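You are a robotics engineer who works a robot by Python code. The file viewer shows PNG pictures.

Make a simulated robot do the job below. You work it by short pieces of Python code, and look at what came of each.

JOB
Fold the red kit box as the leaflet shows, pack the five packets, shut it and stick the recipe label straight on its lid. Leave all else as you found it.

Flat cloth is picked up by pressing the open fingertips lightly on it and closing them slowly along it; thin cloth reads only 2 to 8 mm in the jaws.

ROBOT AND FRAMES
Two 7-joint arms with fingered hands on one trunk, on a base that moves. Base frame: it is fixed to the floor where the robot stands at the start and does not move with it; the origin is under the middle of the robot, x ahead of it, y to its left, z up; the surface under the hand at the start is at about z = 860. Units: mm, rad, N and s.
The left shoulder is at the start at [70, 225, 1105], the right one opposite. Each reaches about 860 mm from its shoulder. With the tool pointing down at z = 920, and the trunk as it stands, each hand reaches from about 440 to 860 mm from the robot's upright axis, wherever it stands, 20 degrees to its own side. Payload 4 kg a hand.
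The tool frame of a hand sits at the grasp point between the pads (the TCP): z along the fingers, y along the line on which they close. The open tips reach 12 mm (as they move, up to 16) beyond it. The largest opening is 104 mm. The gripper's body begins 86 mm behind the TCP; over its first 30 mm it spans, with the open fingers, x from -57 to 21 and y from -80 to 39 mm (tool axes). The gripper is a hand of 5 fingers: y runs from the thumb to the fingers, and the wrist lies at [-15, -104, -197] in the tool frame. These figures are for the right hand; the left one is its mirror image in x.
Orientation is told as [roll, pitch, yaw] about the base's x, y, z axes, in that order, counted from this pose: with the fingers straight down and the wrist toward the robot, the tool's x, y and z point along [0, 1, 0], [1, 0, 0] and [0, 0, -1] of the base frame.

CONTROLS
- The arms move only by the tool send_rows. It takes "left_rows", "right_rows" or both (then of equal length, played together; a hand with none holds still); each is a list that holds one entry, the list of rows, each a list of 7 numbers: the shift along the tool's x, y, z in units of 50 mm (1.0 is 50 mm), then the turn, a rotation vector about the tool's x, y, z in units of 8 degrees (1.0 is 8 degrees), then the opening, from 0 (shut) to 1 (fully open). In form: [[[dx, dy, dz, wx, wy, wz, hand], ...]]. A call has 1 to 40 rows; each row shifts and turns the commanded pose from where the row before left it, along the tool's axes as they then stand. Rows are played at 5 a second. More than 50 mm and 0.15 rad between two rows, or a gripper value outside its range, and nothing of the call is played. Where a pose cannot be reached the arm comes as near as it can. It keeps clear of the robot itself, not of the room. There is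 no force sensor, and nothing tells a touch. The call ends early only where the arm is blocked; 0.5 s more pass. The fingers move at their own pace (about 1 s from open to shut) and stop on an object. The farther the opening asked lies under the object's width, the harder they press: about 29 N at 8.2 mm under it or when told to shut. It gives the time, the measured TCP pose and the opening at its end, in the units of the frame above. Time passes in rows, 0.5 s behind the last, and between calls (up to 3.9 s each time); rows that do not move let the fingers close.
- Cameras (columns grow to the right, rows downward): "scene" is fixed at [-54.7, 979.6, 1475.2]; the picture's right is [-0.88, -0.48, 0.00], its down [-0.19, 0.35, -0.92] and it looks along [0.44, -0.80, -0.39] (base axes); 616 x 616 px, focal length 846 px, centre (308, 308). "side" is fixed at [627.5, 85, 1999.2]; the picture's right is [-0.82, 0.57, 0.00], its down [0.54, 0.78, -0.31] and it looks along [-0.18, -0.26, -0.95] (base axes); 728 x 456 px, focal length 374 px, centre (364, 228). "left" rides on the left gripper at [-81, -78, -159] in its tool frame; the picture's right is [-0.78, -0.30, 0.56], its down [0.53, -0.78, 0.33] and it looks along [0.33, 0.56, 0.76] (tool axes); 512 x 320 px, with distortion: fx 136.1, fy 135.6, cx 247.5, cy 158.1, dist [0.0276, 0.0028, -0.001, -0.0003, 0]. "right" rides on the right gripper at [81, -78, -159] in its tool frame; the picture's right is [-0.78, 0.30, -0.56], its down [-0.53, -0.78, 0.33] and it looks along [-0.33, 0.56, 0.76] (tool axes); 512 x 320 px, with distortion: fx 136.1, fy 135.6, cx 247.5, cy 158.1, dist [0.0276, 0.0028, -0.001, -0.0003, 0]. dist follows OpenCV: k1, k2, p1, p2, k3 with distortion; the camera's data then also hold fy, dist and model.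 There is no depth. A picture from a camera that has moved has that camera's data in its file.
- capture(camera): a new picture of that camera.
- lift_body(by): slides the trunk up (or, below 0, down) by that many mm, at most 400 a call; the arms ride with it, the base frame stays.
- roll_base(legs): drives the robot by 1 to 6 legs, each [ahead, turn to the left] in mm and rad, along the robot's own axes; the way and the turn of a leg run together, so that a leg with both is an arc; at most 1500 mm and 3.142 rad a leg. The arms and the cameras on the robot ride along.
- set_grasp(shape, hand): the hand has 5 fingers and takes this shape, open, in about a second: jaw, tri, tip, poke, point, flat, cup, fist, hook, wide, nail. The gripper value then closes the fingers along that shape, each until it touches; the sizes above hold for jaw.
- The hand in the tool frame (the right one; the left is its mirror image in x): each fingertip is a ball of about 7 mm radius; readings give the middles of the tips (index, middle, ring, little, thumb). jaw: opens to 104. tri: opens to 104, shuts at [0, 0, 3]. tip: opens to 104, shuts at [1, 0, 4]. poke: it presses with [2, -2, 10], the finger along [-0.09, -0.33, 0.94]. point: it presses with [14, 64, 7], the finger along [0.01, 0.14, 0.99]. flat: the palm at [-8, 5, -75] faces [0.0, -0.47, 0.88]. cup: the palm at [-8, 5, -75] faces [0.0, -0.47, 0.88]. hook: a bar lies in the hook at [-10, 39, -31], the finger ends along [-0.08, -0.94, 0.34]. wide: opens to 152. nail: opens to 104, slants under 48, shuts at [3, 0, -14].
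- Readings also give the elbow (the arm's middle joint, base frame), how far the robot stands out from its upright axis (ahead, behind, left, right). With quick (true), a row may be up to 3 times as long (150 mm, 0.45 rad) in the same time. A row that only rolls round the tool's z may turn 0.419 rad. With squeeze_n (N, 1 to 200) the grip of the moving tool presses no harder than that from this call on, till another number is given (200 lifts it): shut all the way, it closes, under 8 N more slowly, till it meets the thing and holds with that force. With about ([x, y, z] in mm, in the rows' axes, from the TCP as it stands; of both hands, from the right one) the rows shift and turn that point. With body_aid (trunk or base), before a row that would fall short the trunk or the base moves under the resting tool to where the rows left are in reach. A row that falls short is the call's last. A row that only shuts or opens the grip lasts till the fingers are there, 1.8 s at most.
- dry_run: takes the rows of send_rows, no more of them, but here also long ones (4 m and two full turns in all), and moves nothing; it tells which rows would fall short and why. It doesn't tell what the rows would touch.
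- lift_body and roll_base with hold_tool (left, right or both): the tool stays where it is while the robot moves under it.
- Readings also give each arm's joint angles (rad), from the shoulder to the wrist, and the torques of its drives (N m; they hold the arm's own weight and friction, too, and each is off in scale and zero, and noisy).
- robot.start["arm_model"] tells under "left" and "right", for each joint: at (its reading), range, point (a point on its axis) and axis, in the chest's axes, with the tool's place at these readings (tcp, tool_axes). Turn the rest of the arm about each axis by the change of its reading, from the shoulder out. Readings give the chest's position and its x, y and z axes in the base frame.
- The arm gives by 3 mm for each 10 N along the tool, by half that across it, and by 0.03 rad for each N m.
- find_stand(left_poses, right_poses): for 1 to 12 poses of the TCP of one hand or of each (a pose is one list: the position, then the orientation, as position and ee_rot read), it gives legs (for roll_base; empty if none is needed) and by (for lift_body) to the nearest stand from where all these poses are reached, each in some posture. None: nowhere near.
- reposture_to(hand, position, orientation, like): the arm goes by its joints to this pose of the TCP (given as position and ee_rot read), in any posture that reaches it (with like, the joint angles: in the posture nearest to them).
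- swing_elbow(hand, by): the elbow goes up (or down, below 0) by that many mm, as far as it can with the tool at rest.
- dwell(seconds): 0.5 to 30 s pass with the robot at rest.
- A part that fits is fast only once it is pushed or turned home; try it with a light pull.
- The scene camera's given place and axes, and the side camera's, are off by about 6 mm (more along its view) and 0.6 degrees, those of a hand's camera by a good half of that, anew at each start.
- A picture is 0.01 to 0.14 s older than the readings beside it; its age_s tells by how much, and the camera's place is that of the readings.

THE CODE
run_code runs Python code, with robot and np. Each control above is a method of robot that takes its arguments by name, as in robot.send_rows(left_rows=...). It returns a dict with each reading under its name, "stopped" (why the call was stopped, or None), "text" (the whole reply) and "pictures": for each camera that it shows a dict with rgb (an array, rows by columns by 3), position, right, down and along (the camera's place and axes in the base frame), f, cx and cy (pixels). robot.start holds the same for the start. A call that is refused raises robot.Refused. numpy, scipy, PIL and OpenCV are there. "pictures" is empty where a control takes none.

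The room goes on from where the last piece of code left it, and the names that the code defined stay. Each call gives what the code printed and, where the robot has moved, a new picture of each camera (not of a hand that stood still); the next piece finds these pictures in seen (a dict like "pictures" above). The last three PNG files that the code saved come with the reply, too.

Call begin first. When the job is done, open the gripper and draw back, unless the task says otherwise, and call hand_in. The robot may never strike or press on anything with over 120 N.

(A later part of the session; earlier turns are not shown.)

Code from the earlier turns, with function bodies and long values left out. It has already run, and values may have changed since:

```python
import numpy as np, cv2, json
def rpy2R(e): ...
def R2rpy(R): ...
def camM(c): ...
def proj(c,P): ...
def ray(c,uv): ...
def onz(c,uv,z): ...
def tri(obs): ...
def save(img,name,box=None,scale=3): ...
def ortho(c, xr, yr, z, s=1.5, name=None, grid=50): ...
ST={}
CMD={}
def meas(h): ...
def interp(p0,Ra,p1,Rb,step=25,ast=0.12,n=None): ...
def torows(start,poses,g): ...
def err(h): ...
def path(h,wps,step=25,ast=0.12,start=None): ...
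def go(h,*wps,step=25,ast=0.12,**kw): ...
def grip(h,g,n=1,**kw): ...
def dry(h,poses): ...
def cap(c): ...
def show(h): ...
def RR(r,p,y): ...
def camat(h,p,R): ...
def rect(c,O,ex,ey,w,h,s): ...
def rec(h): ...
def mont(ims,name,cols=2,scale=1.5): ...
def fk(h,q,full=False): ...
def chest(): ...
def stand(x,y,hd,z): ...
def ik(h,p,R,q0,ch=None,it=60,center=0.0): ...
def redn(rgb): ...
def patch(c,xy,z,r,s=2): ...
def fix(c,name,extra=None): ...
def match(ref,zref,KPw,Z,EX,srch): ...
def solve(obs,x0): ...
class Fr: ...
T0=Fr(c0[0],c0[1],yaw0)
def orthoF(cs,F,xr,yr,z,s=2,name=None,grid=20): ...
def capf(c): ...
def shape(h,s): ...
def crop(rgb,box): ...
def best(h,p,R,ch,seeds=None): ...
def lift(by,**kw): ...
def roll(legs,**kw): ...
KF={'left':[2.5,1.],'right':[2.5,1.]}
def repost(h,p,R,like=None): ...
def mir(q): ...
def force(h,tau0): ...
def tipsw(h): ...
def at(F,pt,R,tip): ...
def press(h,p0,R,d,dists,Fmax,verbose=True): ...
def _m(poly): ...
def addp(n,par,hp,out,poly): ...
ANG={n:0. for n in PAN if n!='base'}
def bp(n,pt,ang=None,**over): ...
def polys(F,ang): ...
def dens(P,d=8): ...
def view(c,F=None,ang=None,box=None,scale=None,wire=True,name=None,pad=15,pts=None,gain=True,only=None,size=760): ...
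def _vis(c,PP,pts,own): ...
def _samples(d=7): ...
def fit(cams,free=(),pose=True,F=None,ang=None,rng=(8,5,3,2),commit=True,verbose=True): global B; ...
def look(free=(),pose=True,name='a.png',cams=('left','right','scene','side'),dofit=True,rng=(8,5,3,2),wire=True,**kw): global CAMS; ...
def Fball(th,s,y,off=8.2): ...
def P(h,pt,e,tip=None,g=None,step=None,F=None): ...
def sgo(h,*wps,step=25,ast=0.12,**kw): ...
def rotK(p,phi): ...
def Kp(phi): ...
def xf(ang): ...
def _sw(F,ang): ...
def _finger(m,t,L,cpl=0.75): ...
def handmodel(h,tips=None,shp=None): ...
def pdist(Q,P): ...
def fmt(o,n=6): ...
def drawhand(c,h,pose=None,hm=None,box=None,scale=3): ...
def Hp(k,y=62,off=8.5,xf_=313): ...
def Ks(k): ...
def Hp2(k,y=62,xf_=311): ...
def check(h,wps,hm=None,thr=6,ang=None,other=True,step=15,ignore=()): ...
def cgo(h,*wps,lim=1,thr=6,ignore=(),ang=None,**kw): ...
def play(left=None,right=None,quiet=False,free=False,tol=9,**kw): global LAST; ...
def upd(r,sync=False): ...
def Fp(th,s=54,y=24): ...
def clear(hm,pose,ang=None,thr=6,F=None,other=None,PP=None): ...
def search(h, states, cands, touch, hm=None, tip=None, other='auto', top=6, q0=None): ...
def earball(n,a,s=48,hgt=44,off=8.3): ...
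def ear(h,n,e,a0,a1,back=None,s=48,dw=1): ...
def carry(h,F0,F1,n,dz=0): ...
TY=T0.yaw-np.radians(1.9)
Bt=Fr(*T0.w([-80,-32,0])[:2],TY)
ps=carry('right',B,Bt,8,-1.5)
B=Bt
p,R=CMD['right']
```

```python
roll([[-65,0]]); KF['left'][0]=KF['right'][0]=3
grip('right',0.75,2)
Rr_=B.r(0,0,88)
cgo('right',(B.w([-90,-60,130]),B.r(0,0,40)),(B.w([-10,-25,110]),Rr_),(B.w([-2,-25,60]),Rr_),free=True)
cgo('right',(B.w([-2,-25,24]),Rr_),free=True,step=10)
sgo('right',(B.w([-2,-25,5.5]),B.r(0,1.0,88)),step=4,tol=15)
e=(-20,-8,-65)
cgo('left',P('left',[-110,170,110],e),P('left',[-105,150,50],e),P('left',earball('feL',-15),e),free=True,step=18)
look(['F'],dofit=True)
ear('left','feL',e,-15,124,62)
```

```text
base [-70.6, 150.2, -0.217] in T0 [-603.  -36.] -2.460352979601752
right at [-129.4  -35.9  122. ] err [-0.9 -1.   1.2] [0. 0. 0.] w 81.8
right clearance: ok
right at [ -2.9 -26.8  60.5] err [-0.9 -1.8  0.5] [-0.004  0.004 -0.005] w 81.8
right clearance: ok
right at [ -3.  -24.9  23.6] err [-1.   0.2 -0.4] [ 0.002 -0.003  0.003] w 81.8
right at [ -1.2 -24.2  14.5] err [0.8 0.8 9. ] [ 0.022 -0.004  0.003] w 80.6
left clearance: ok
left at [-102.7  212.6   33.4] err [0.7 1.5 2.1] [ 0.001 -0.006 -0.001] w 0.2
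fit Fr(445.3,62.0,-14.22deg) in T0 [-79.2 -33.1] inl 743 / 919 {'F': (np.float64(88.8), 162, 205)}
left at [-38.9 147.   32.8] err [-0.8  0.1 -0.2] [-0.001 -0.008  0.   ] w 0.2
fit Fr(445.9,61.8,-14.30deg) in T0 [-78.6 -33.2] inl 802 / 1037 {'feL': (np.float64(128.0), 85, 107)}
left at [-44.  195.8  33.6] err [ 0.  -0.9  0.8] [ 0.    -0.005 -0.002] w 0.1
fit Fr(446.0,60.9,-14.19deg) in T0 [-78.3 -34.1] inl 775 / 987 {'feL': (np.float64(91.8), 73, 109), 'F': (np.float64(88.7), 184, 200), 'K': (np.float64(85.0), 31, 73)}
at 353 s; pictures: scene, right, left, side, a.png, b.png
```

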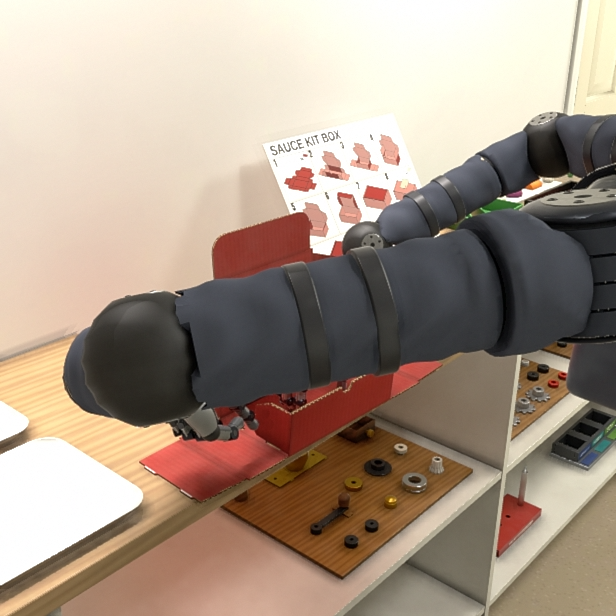

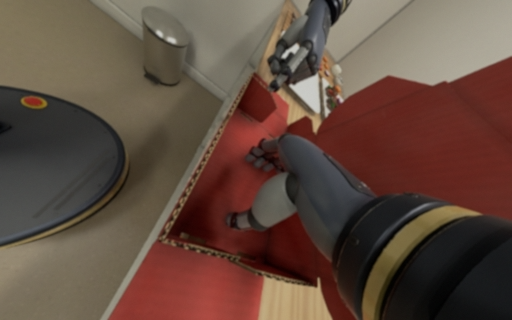

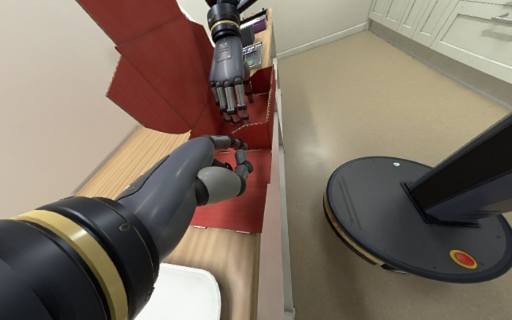

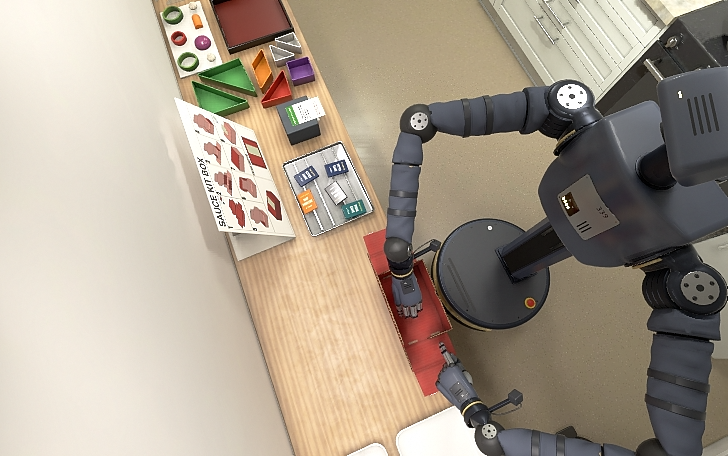

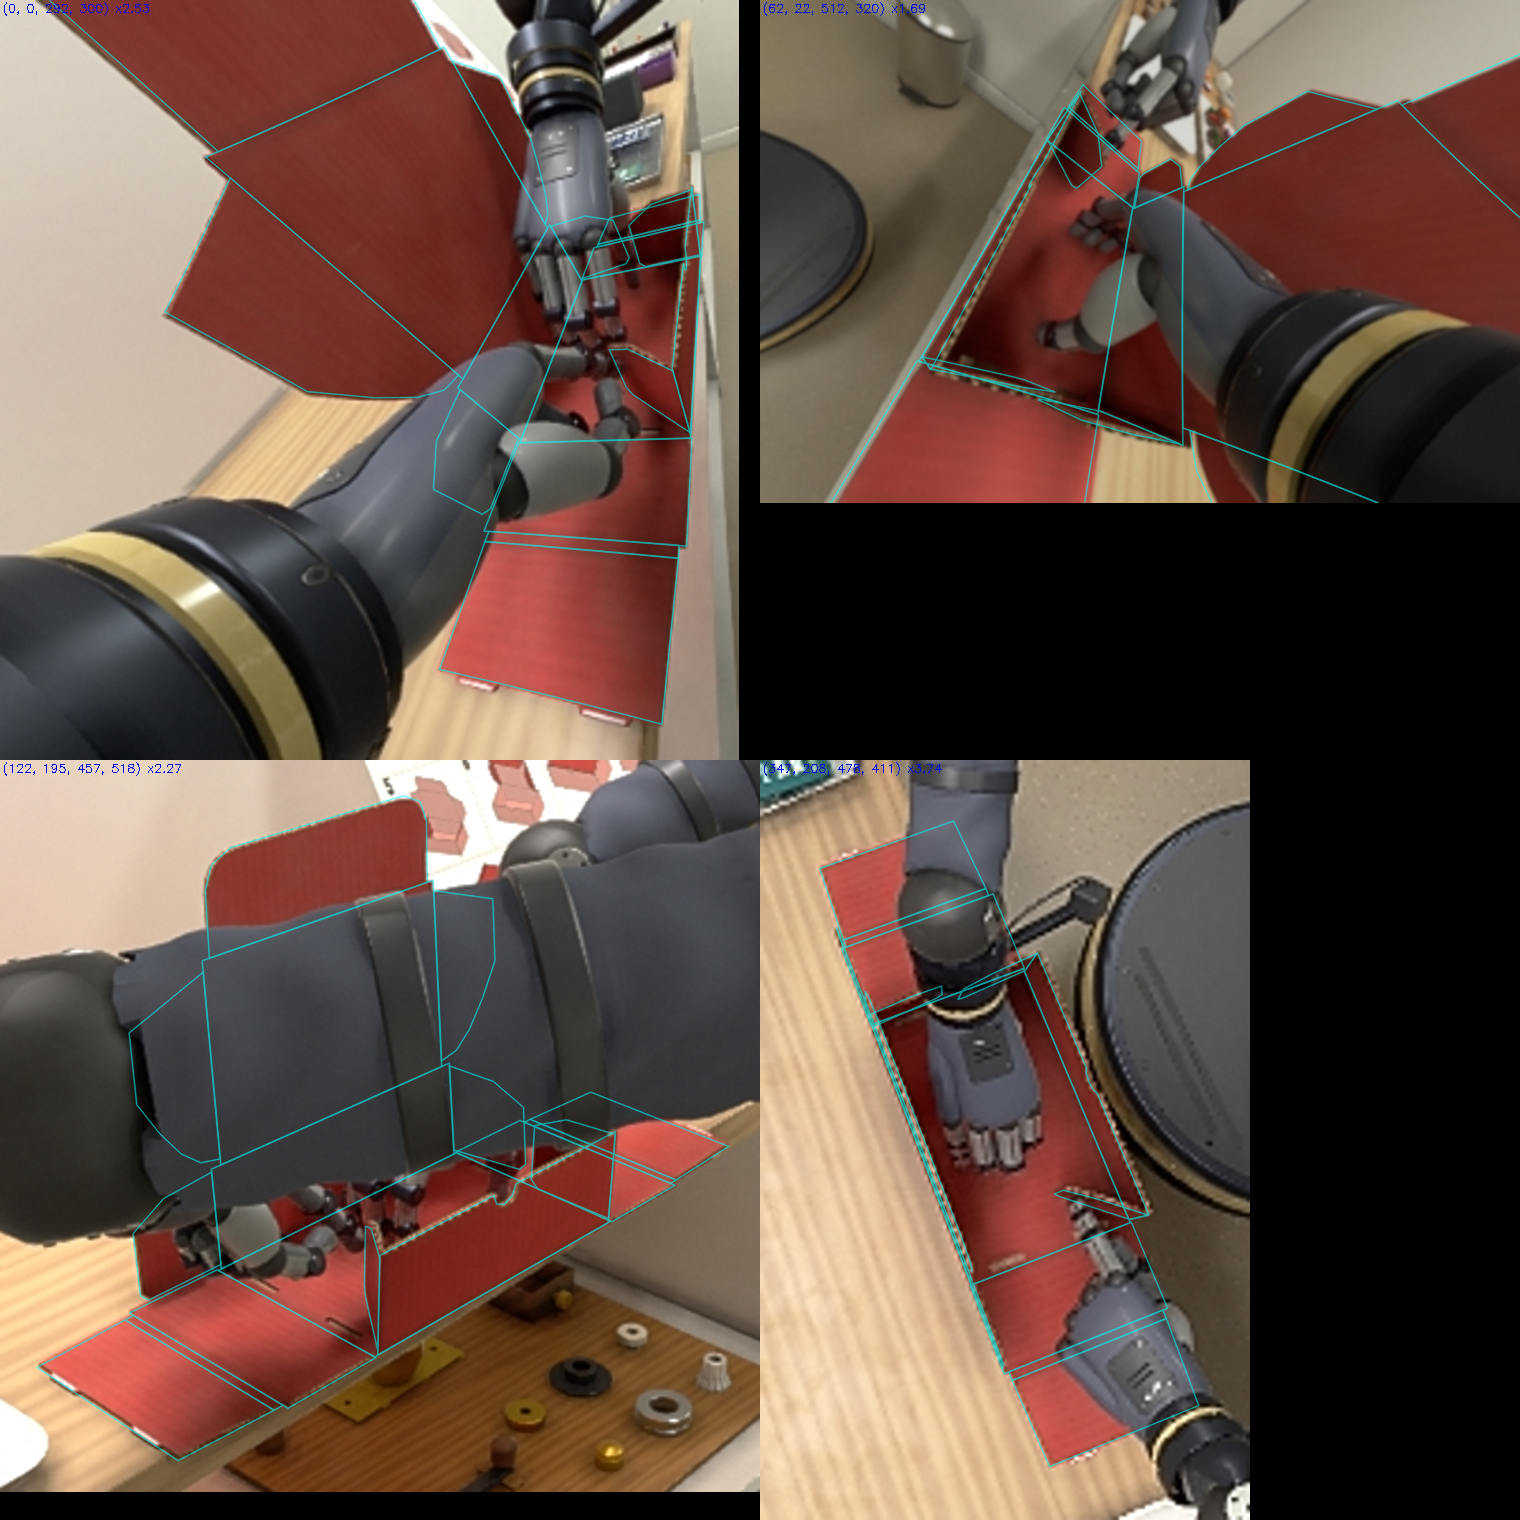

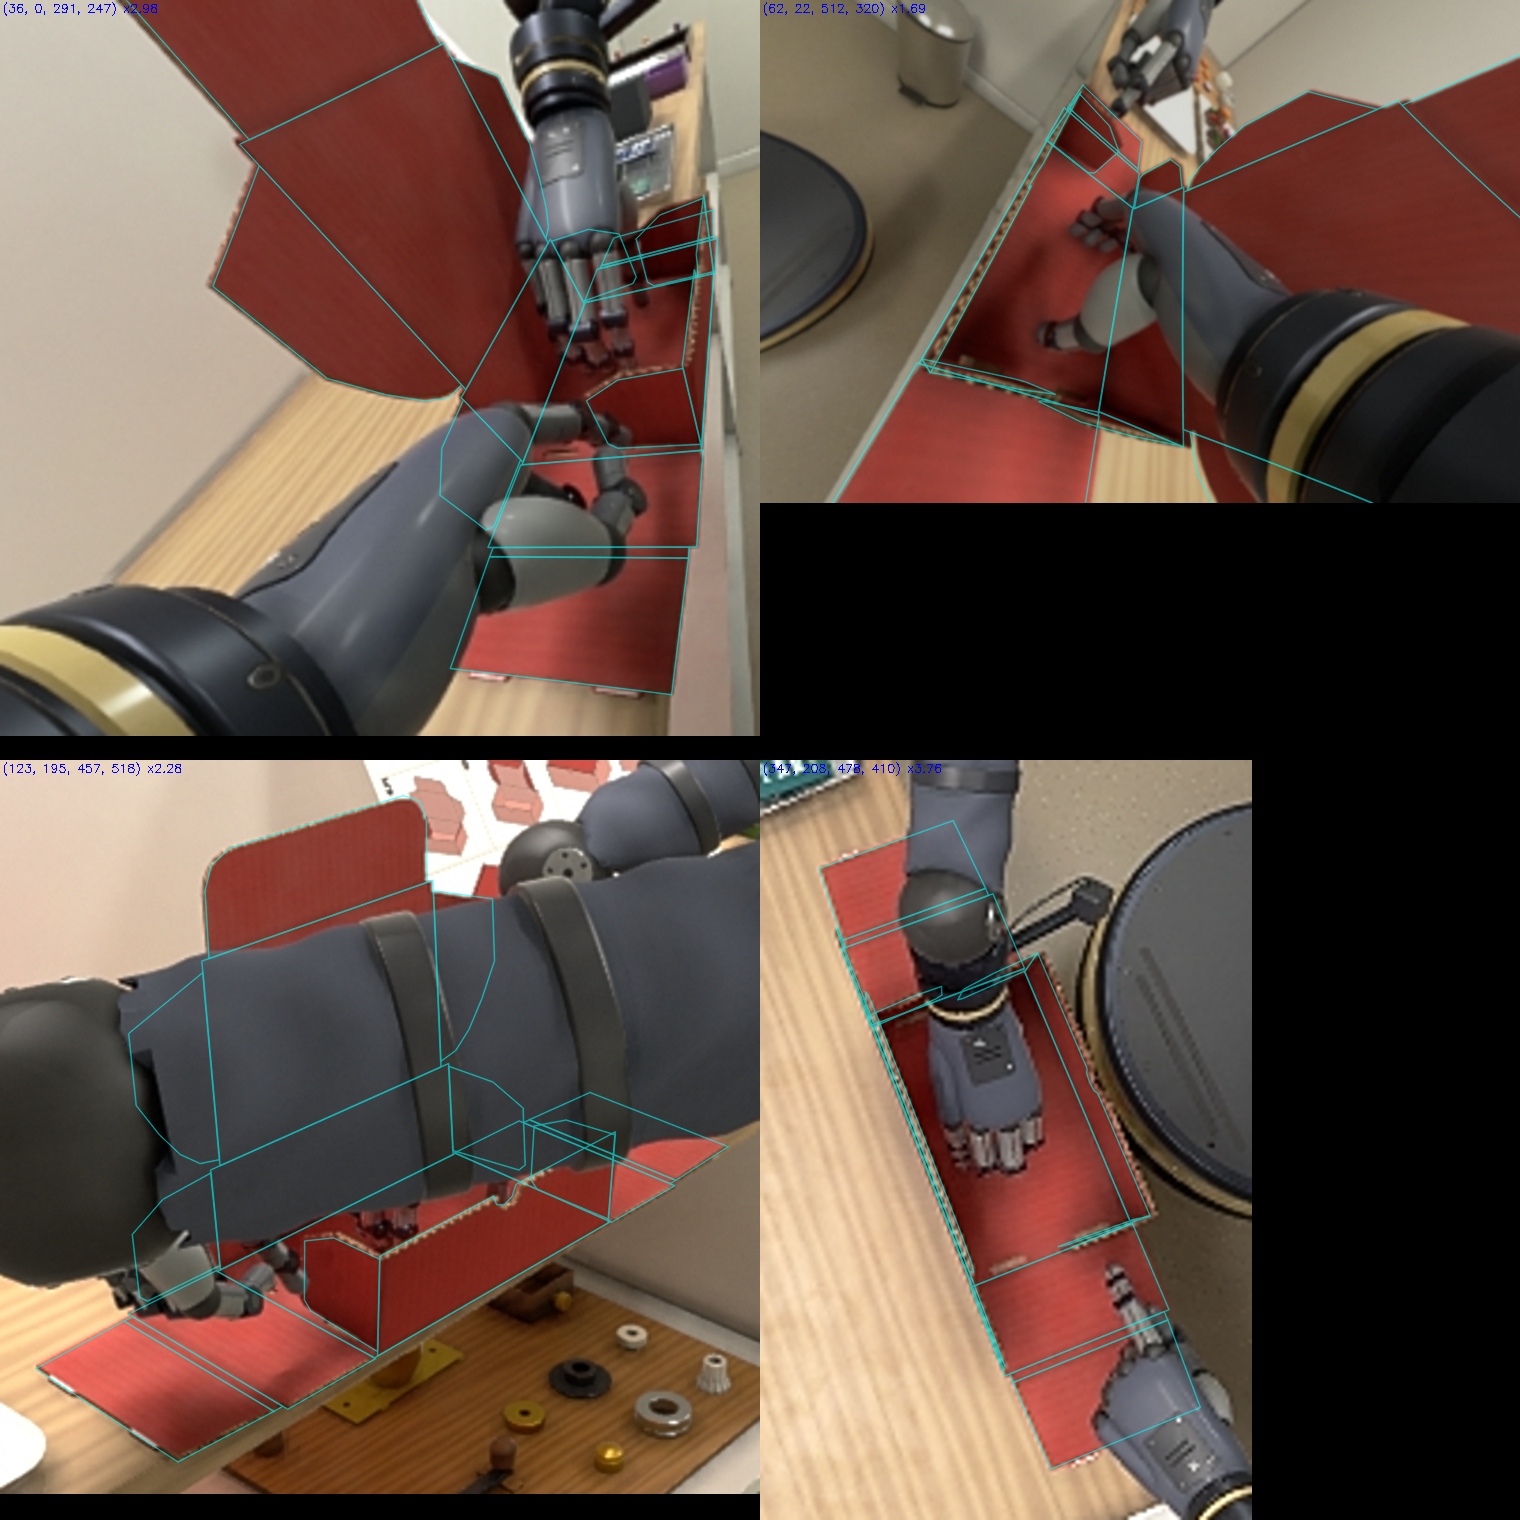

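```python
e=(-25,15,-10)
cgo('left',P('left',[-20,190,60],(-22,8,-30)),P('left',[90,200,48],e),P('left',earball('keL',-14),e),free=True,step=18)
ear('left','keL',e,-14,126,62)
```

```text
left clearance: ok
left at [ 30.5 173.4  53.8] err [-0.7  0.3 -0.5] [-0.003  0.004 -0.002] w 0.1
left at [-32.6 106.7  60.4] err [-0.7 -0.3  0.6] [-0.001  0.002  0.001] w 0.1
fit Fr(445.4,60.7,-14.13deg) in T0 [-78.9 -34.4] inl 754 / 987 {'keL': (np.float64(124.6), 56, 75)}
left at [-26.8 159.   59.5] err [-0.1  0.7  0.2] [-0.002  0.001 -0.003] w 0.1
fit Fr(445.7,61.1,-14.15deg) in T0 [-78.7 -33.9] inl 803 / 1029 {'keL': (np.float64(88.6), 85, 96), 'F': (np.float64(87.2), 162, 203), 'K': (np.float64(85.8), 69, 77)}
at 364 s; pictures: scene, left, side, a.png, b.png
```

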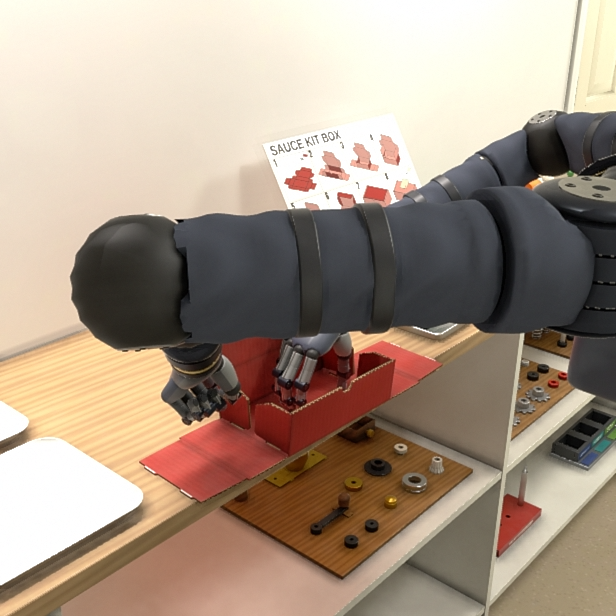

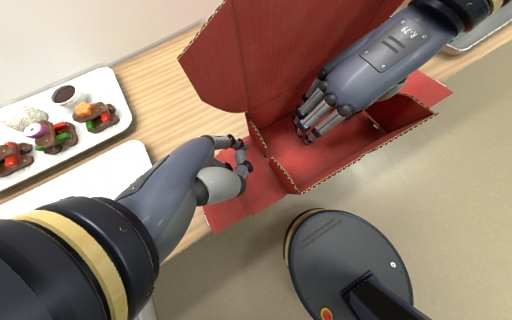

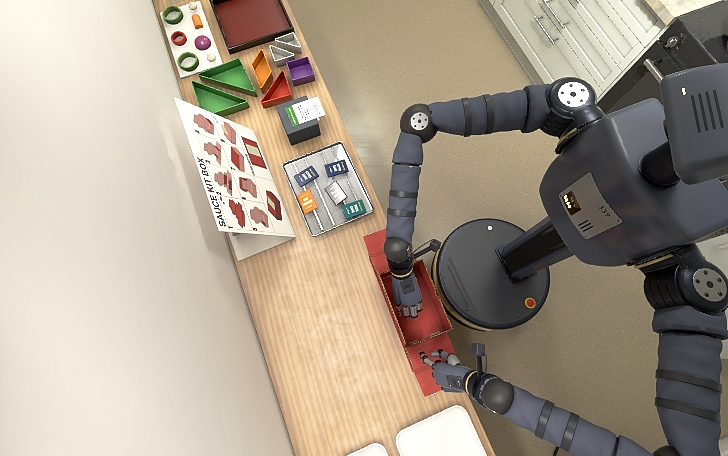

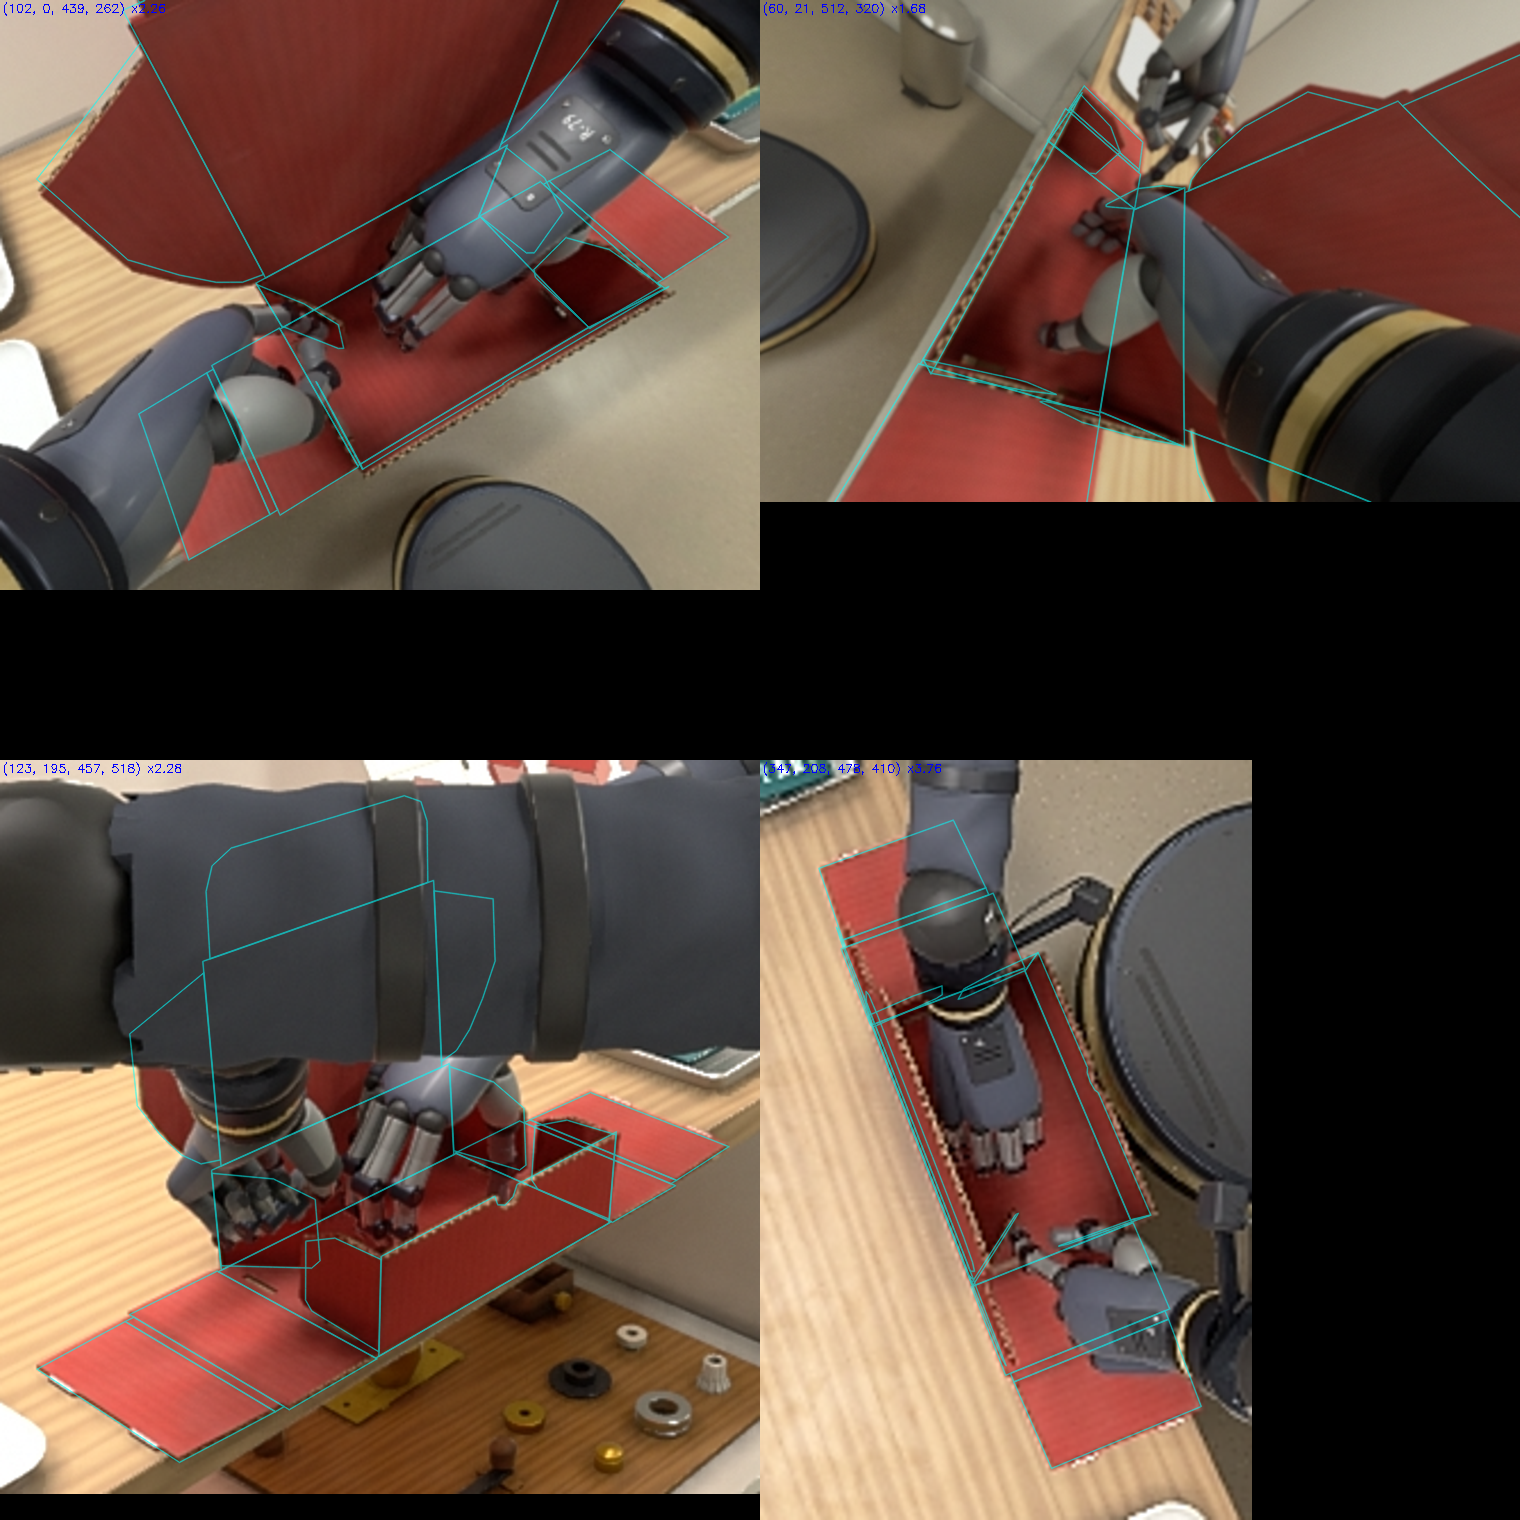

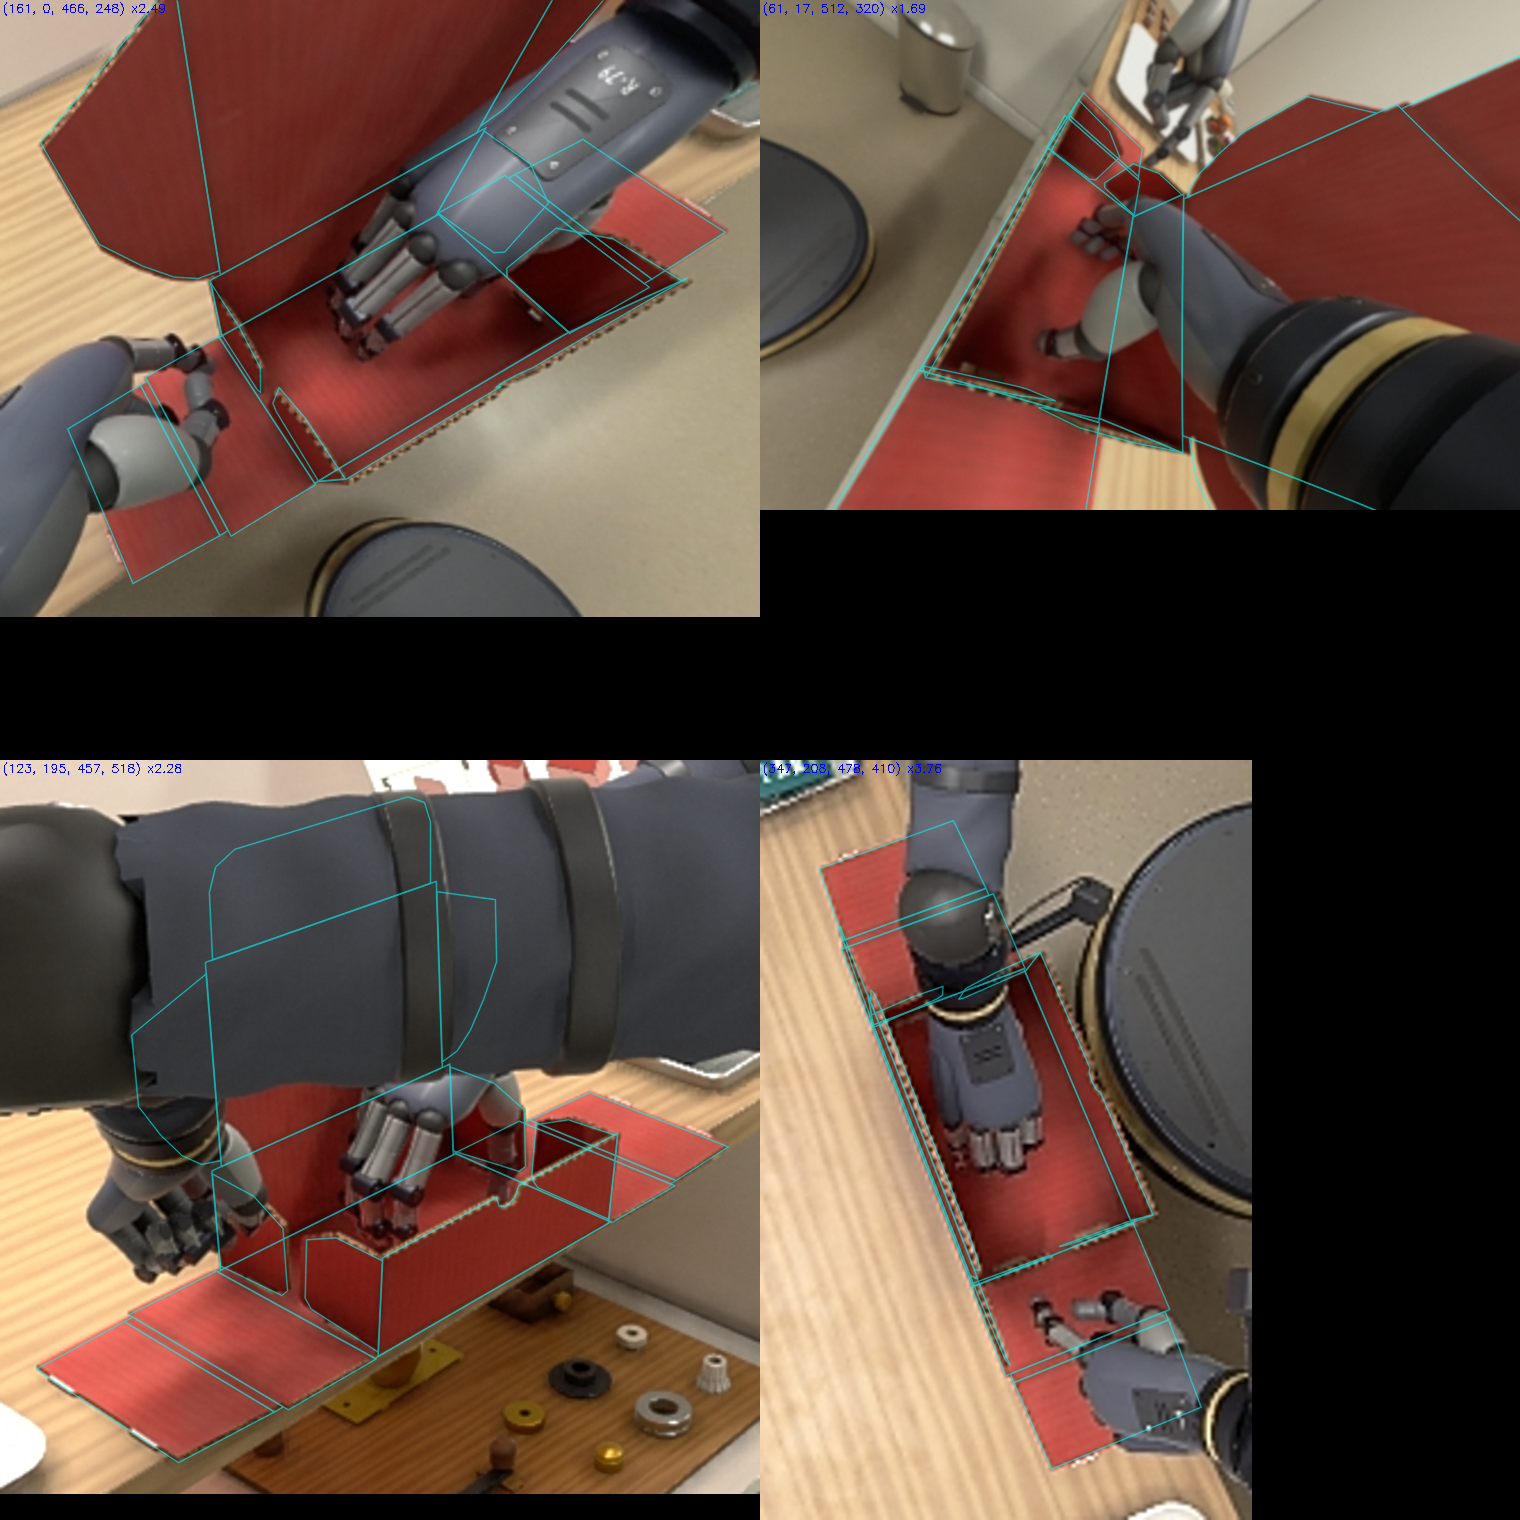

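```python
def oball(sfx,a,x,s=57,off=8.3):
    sg=1 if sfx=='L' else -1; return bp('o'+sfx,[x,sg*(108+s),-off],**{'o'+sfx:a})
def Op(a,sfx='L',x0=-59):
    sg=1 if sfx=='L' else -1
    return P('left' if sg>0 else 'right',oball(sfx,a,np.interp(a,[8,35,90],[x0,-52,-48])),(0,np.interp(a,[10,90],[-68,-55]),-sg*np.interp(a,[10,90],[25,45])))
hmL=handmodel('left'); oth=(handmodel('right'),meas('right')); q=ST['left_joint angles']
for a in(-14,0,15,30,50,70,90):
    w=Op(a); q,er,mar,_=ik('left',w[0],w[1],q,None,40,0.2); print(a,round(er,1),round(mar.min(),2),fmt(clear(hmL,w,{'oL':max(a,0)},14,other=oth)))
cgo('left',P('left',[0,190,80],(-10,0,-20)),P('left',[-60,200,70],(0,-45,-25)),P('left',[-105,185,20],(0,-68,-25)),P('left',[-100,170,-21],(0,-68,-25)),free=True,step=18)
cgo('left',Op(-14),free=True,step=8,lim=0)
look(dofit=False)
```

```text
-14 0.0 0.12 idx3/table:3 idx2/oL:7 idx3/oL:7 idx2/rL:10 idx3/rL:10 idx2/iL:14
0 0.0 0.17 idx3/oL:-4 idx2/oL:-3 idx3/rL:0 idx2/rL:1 idx3/table:2 idx2/iL:5
15 0.0 0.18 idx2/oL:-4 idx3/oL:-4 idx3/rL:-1 idx2/rL:-0 idx2/iL:3 idx3/iL:3
30 0.0 0.16 idx2/oL:-3 idx3/oL:-3 idx2/rL:-2 idx3/rL:-2 idx2/iL:0 idx3/iL:0
50 0.0 0.12 idx3/oL:0 idx2/rL:1 idx3/rL:1 idx2/oL:1 idx2/iL:2 idx3/iL:2
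70 0.0 0.08 idx3/oL:-0 idx3/rL:4 idx2/rL:5 idx2/oL:5 idx2/iL:6 idx3/iL:6
90 0.0 0.03 idx3/oL:-0 idx3/feL:3 idx3/rL:6 idx2/oL:10 idx2/rL:10 idx3/iL:10
left clearance: ok
left at [-116.1  189.8  -77.8] err [-0.4 -2.6  1.6] [-0.003  0.003  0.   ] w 0.1
left clearance: idx3/table:3@2
left at [-75.3 185.4 -75.7] err [-0.7  1.8  3.2] [-0.002  0.004  0.001] w 0.1
at 370 s; pictures: scene, left, side, a.png
```

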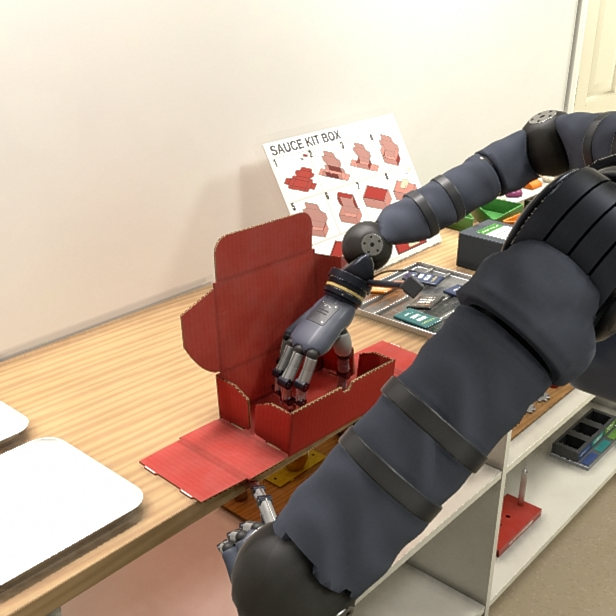

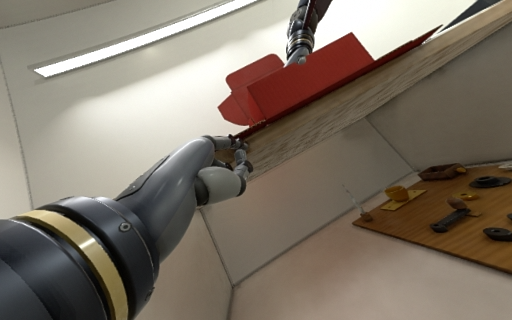

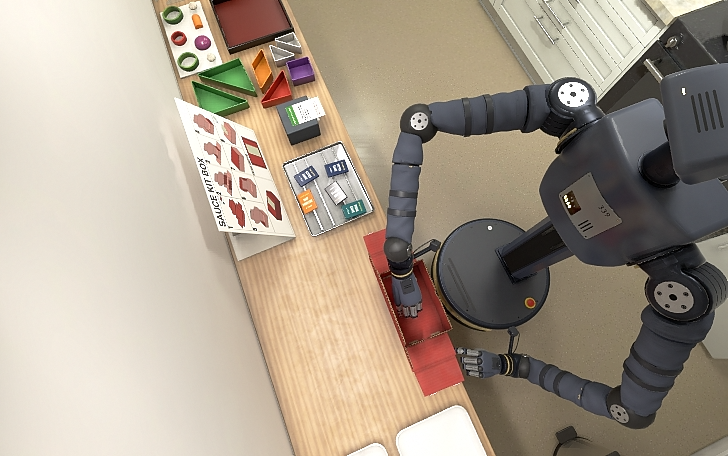

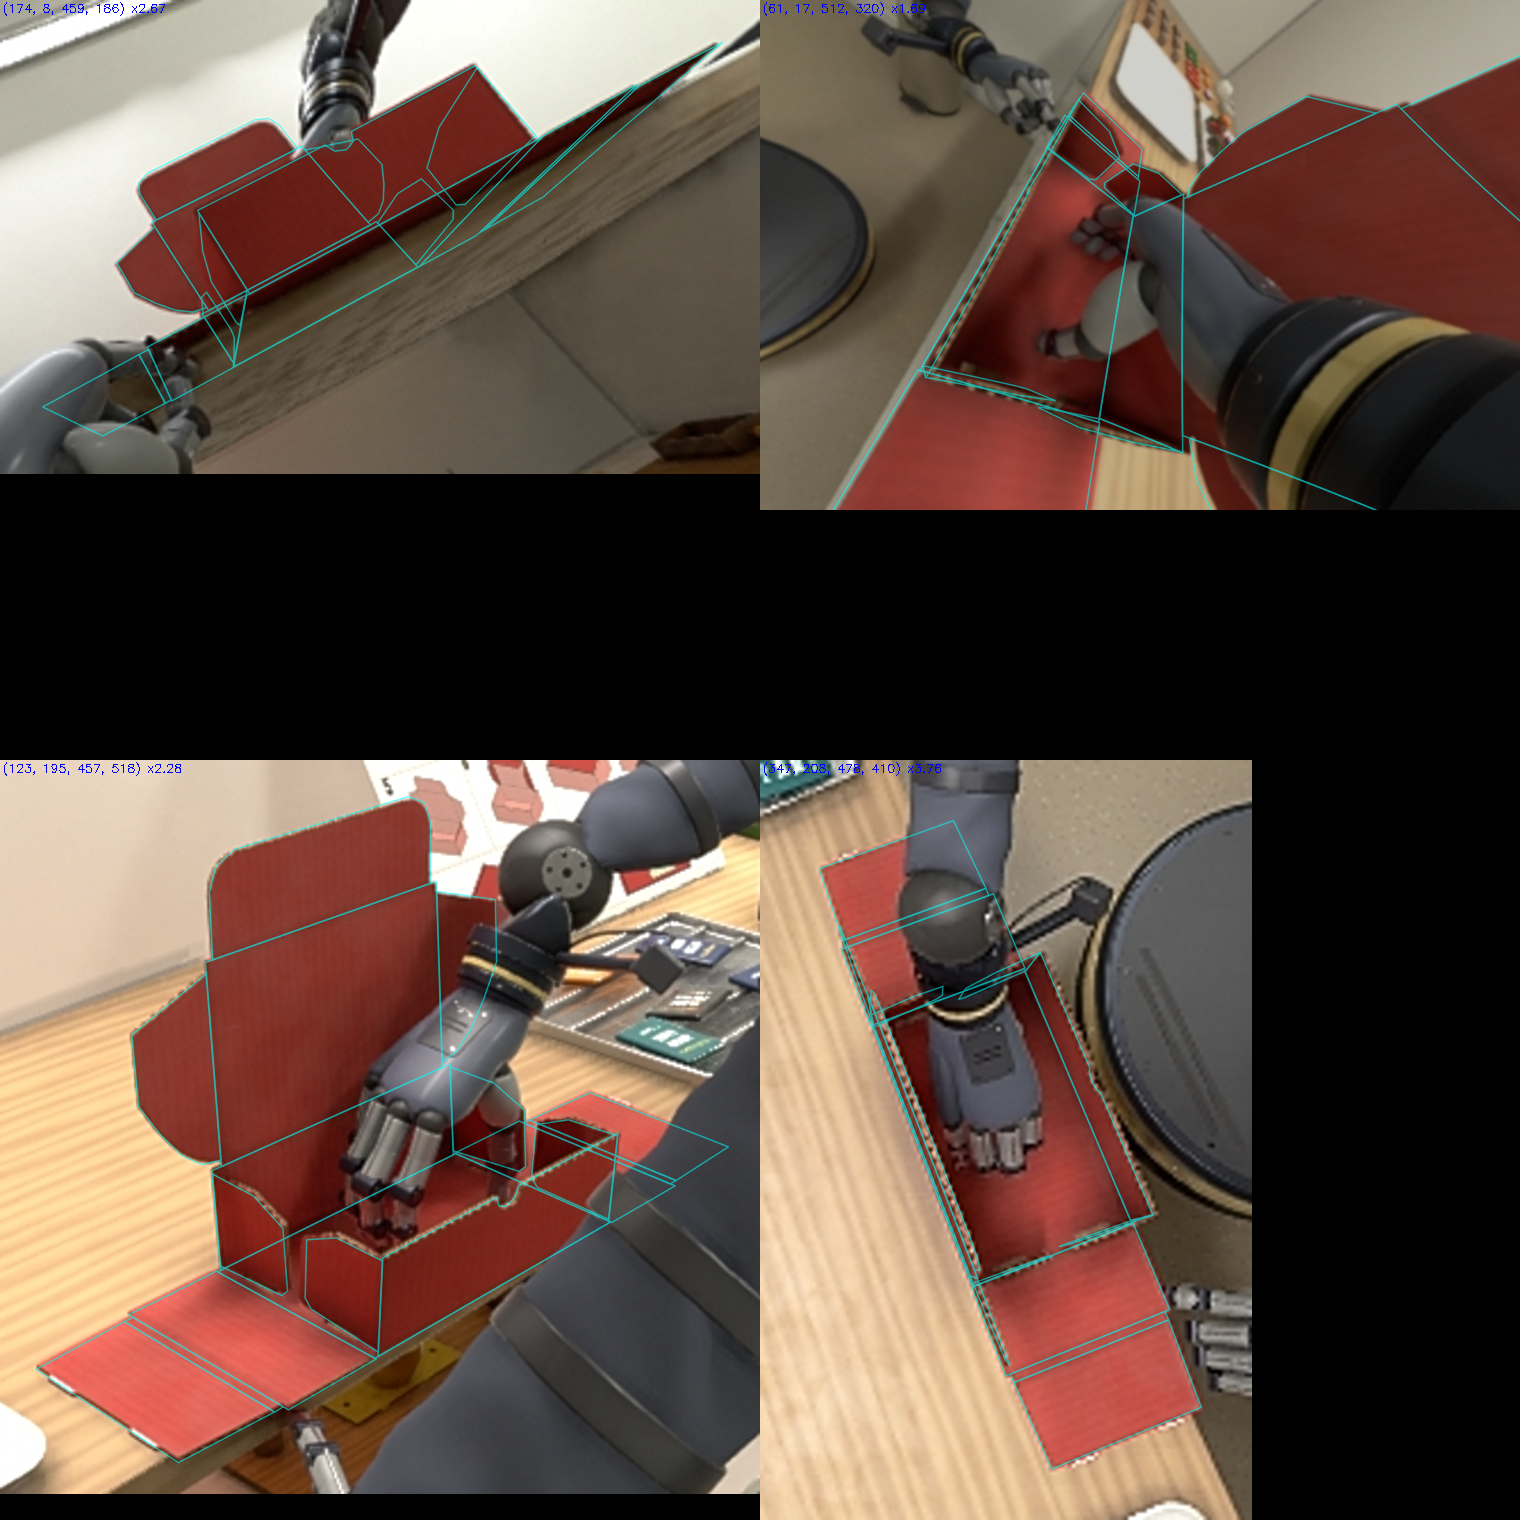

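```python
show('left')
sgo('left',*[Op(a) for a in np.arange(-10,46,5)],step=7)
ANG['oL']=46; look(['oL','iL'],name='a.png')
sgo('left',*[Op(a) for a in np.arange(50,89,4.7)],step=7)
ANG['oL']=87; look(['oL','iL'],name='b.png')
```

```text
left [418.0, 259.3, 784.3] [-0.009, -1.184, -0.674] q [0.407, 0.791, -1.651, 1.255, -1.901, -1.347, 2.862] elbow [191.8, 545.2, 1031.9]
left at [-69.  181.7 -22.1] err [-0.9 -0.  -2.1] [-0.002  0.003  0.002] w 0.1
fit Fr(447.5,60.7,-14.55deg) in T0 [-76.8 -34.1] inl 822 / 1062 {'oL': (np.float64(45.6), 85, 105), 'iL': (np.float64(0.0), 93, 108)}
left at [-65.8 154.7   6.3] err [-1.6  1.2  0.1] [-0.    -0.002  0.003] w 0.1
fit Fr(447.7,60.0,-14.71deg) in T0 [-76.5 -34.7] inl 685 / 852 {'oL': (np.float64(88.7), 60, 74), 'iL': (np.float64(2.4), 97, 107)}
at 375 s; pictures: scene, left, side, a.png, b.png
```

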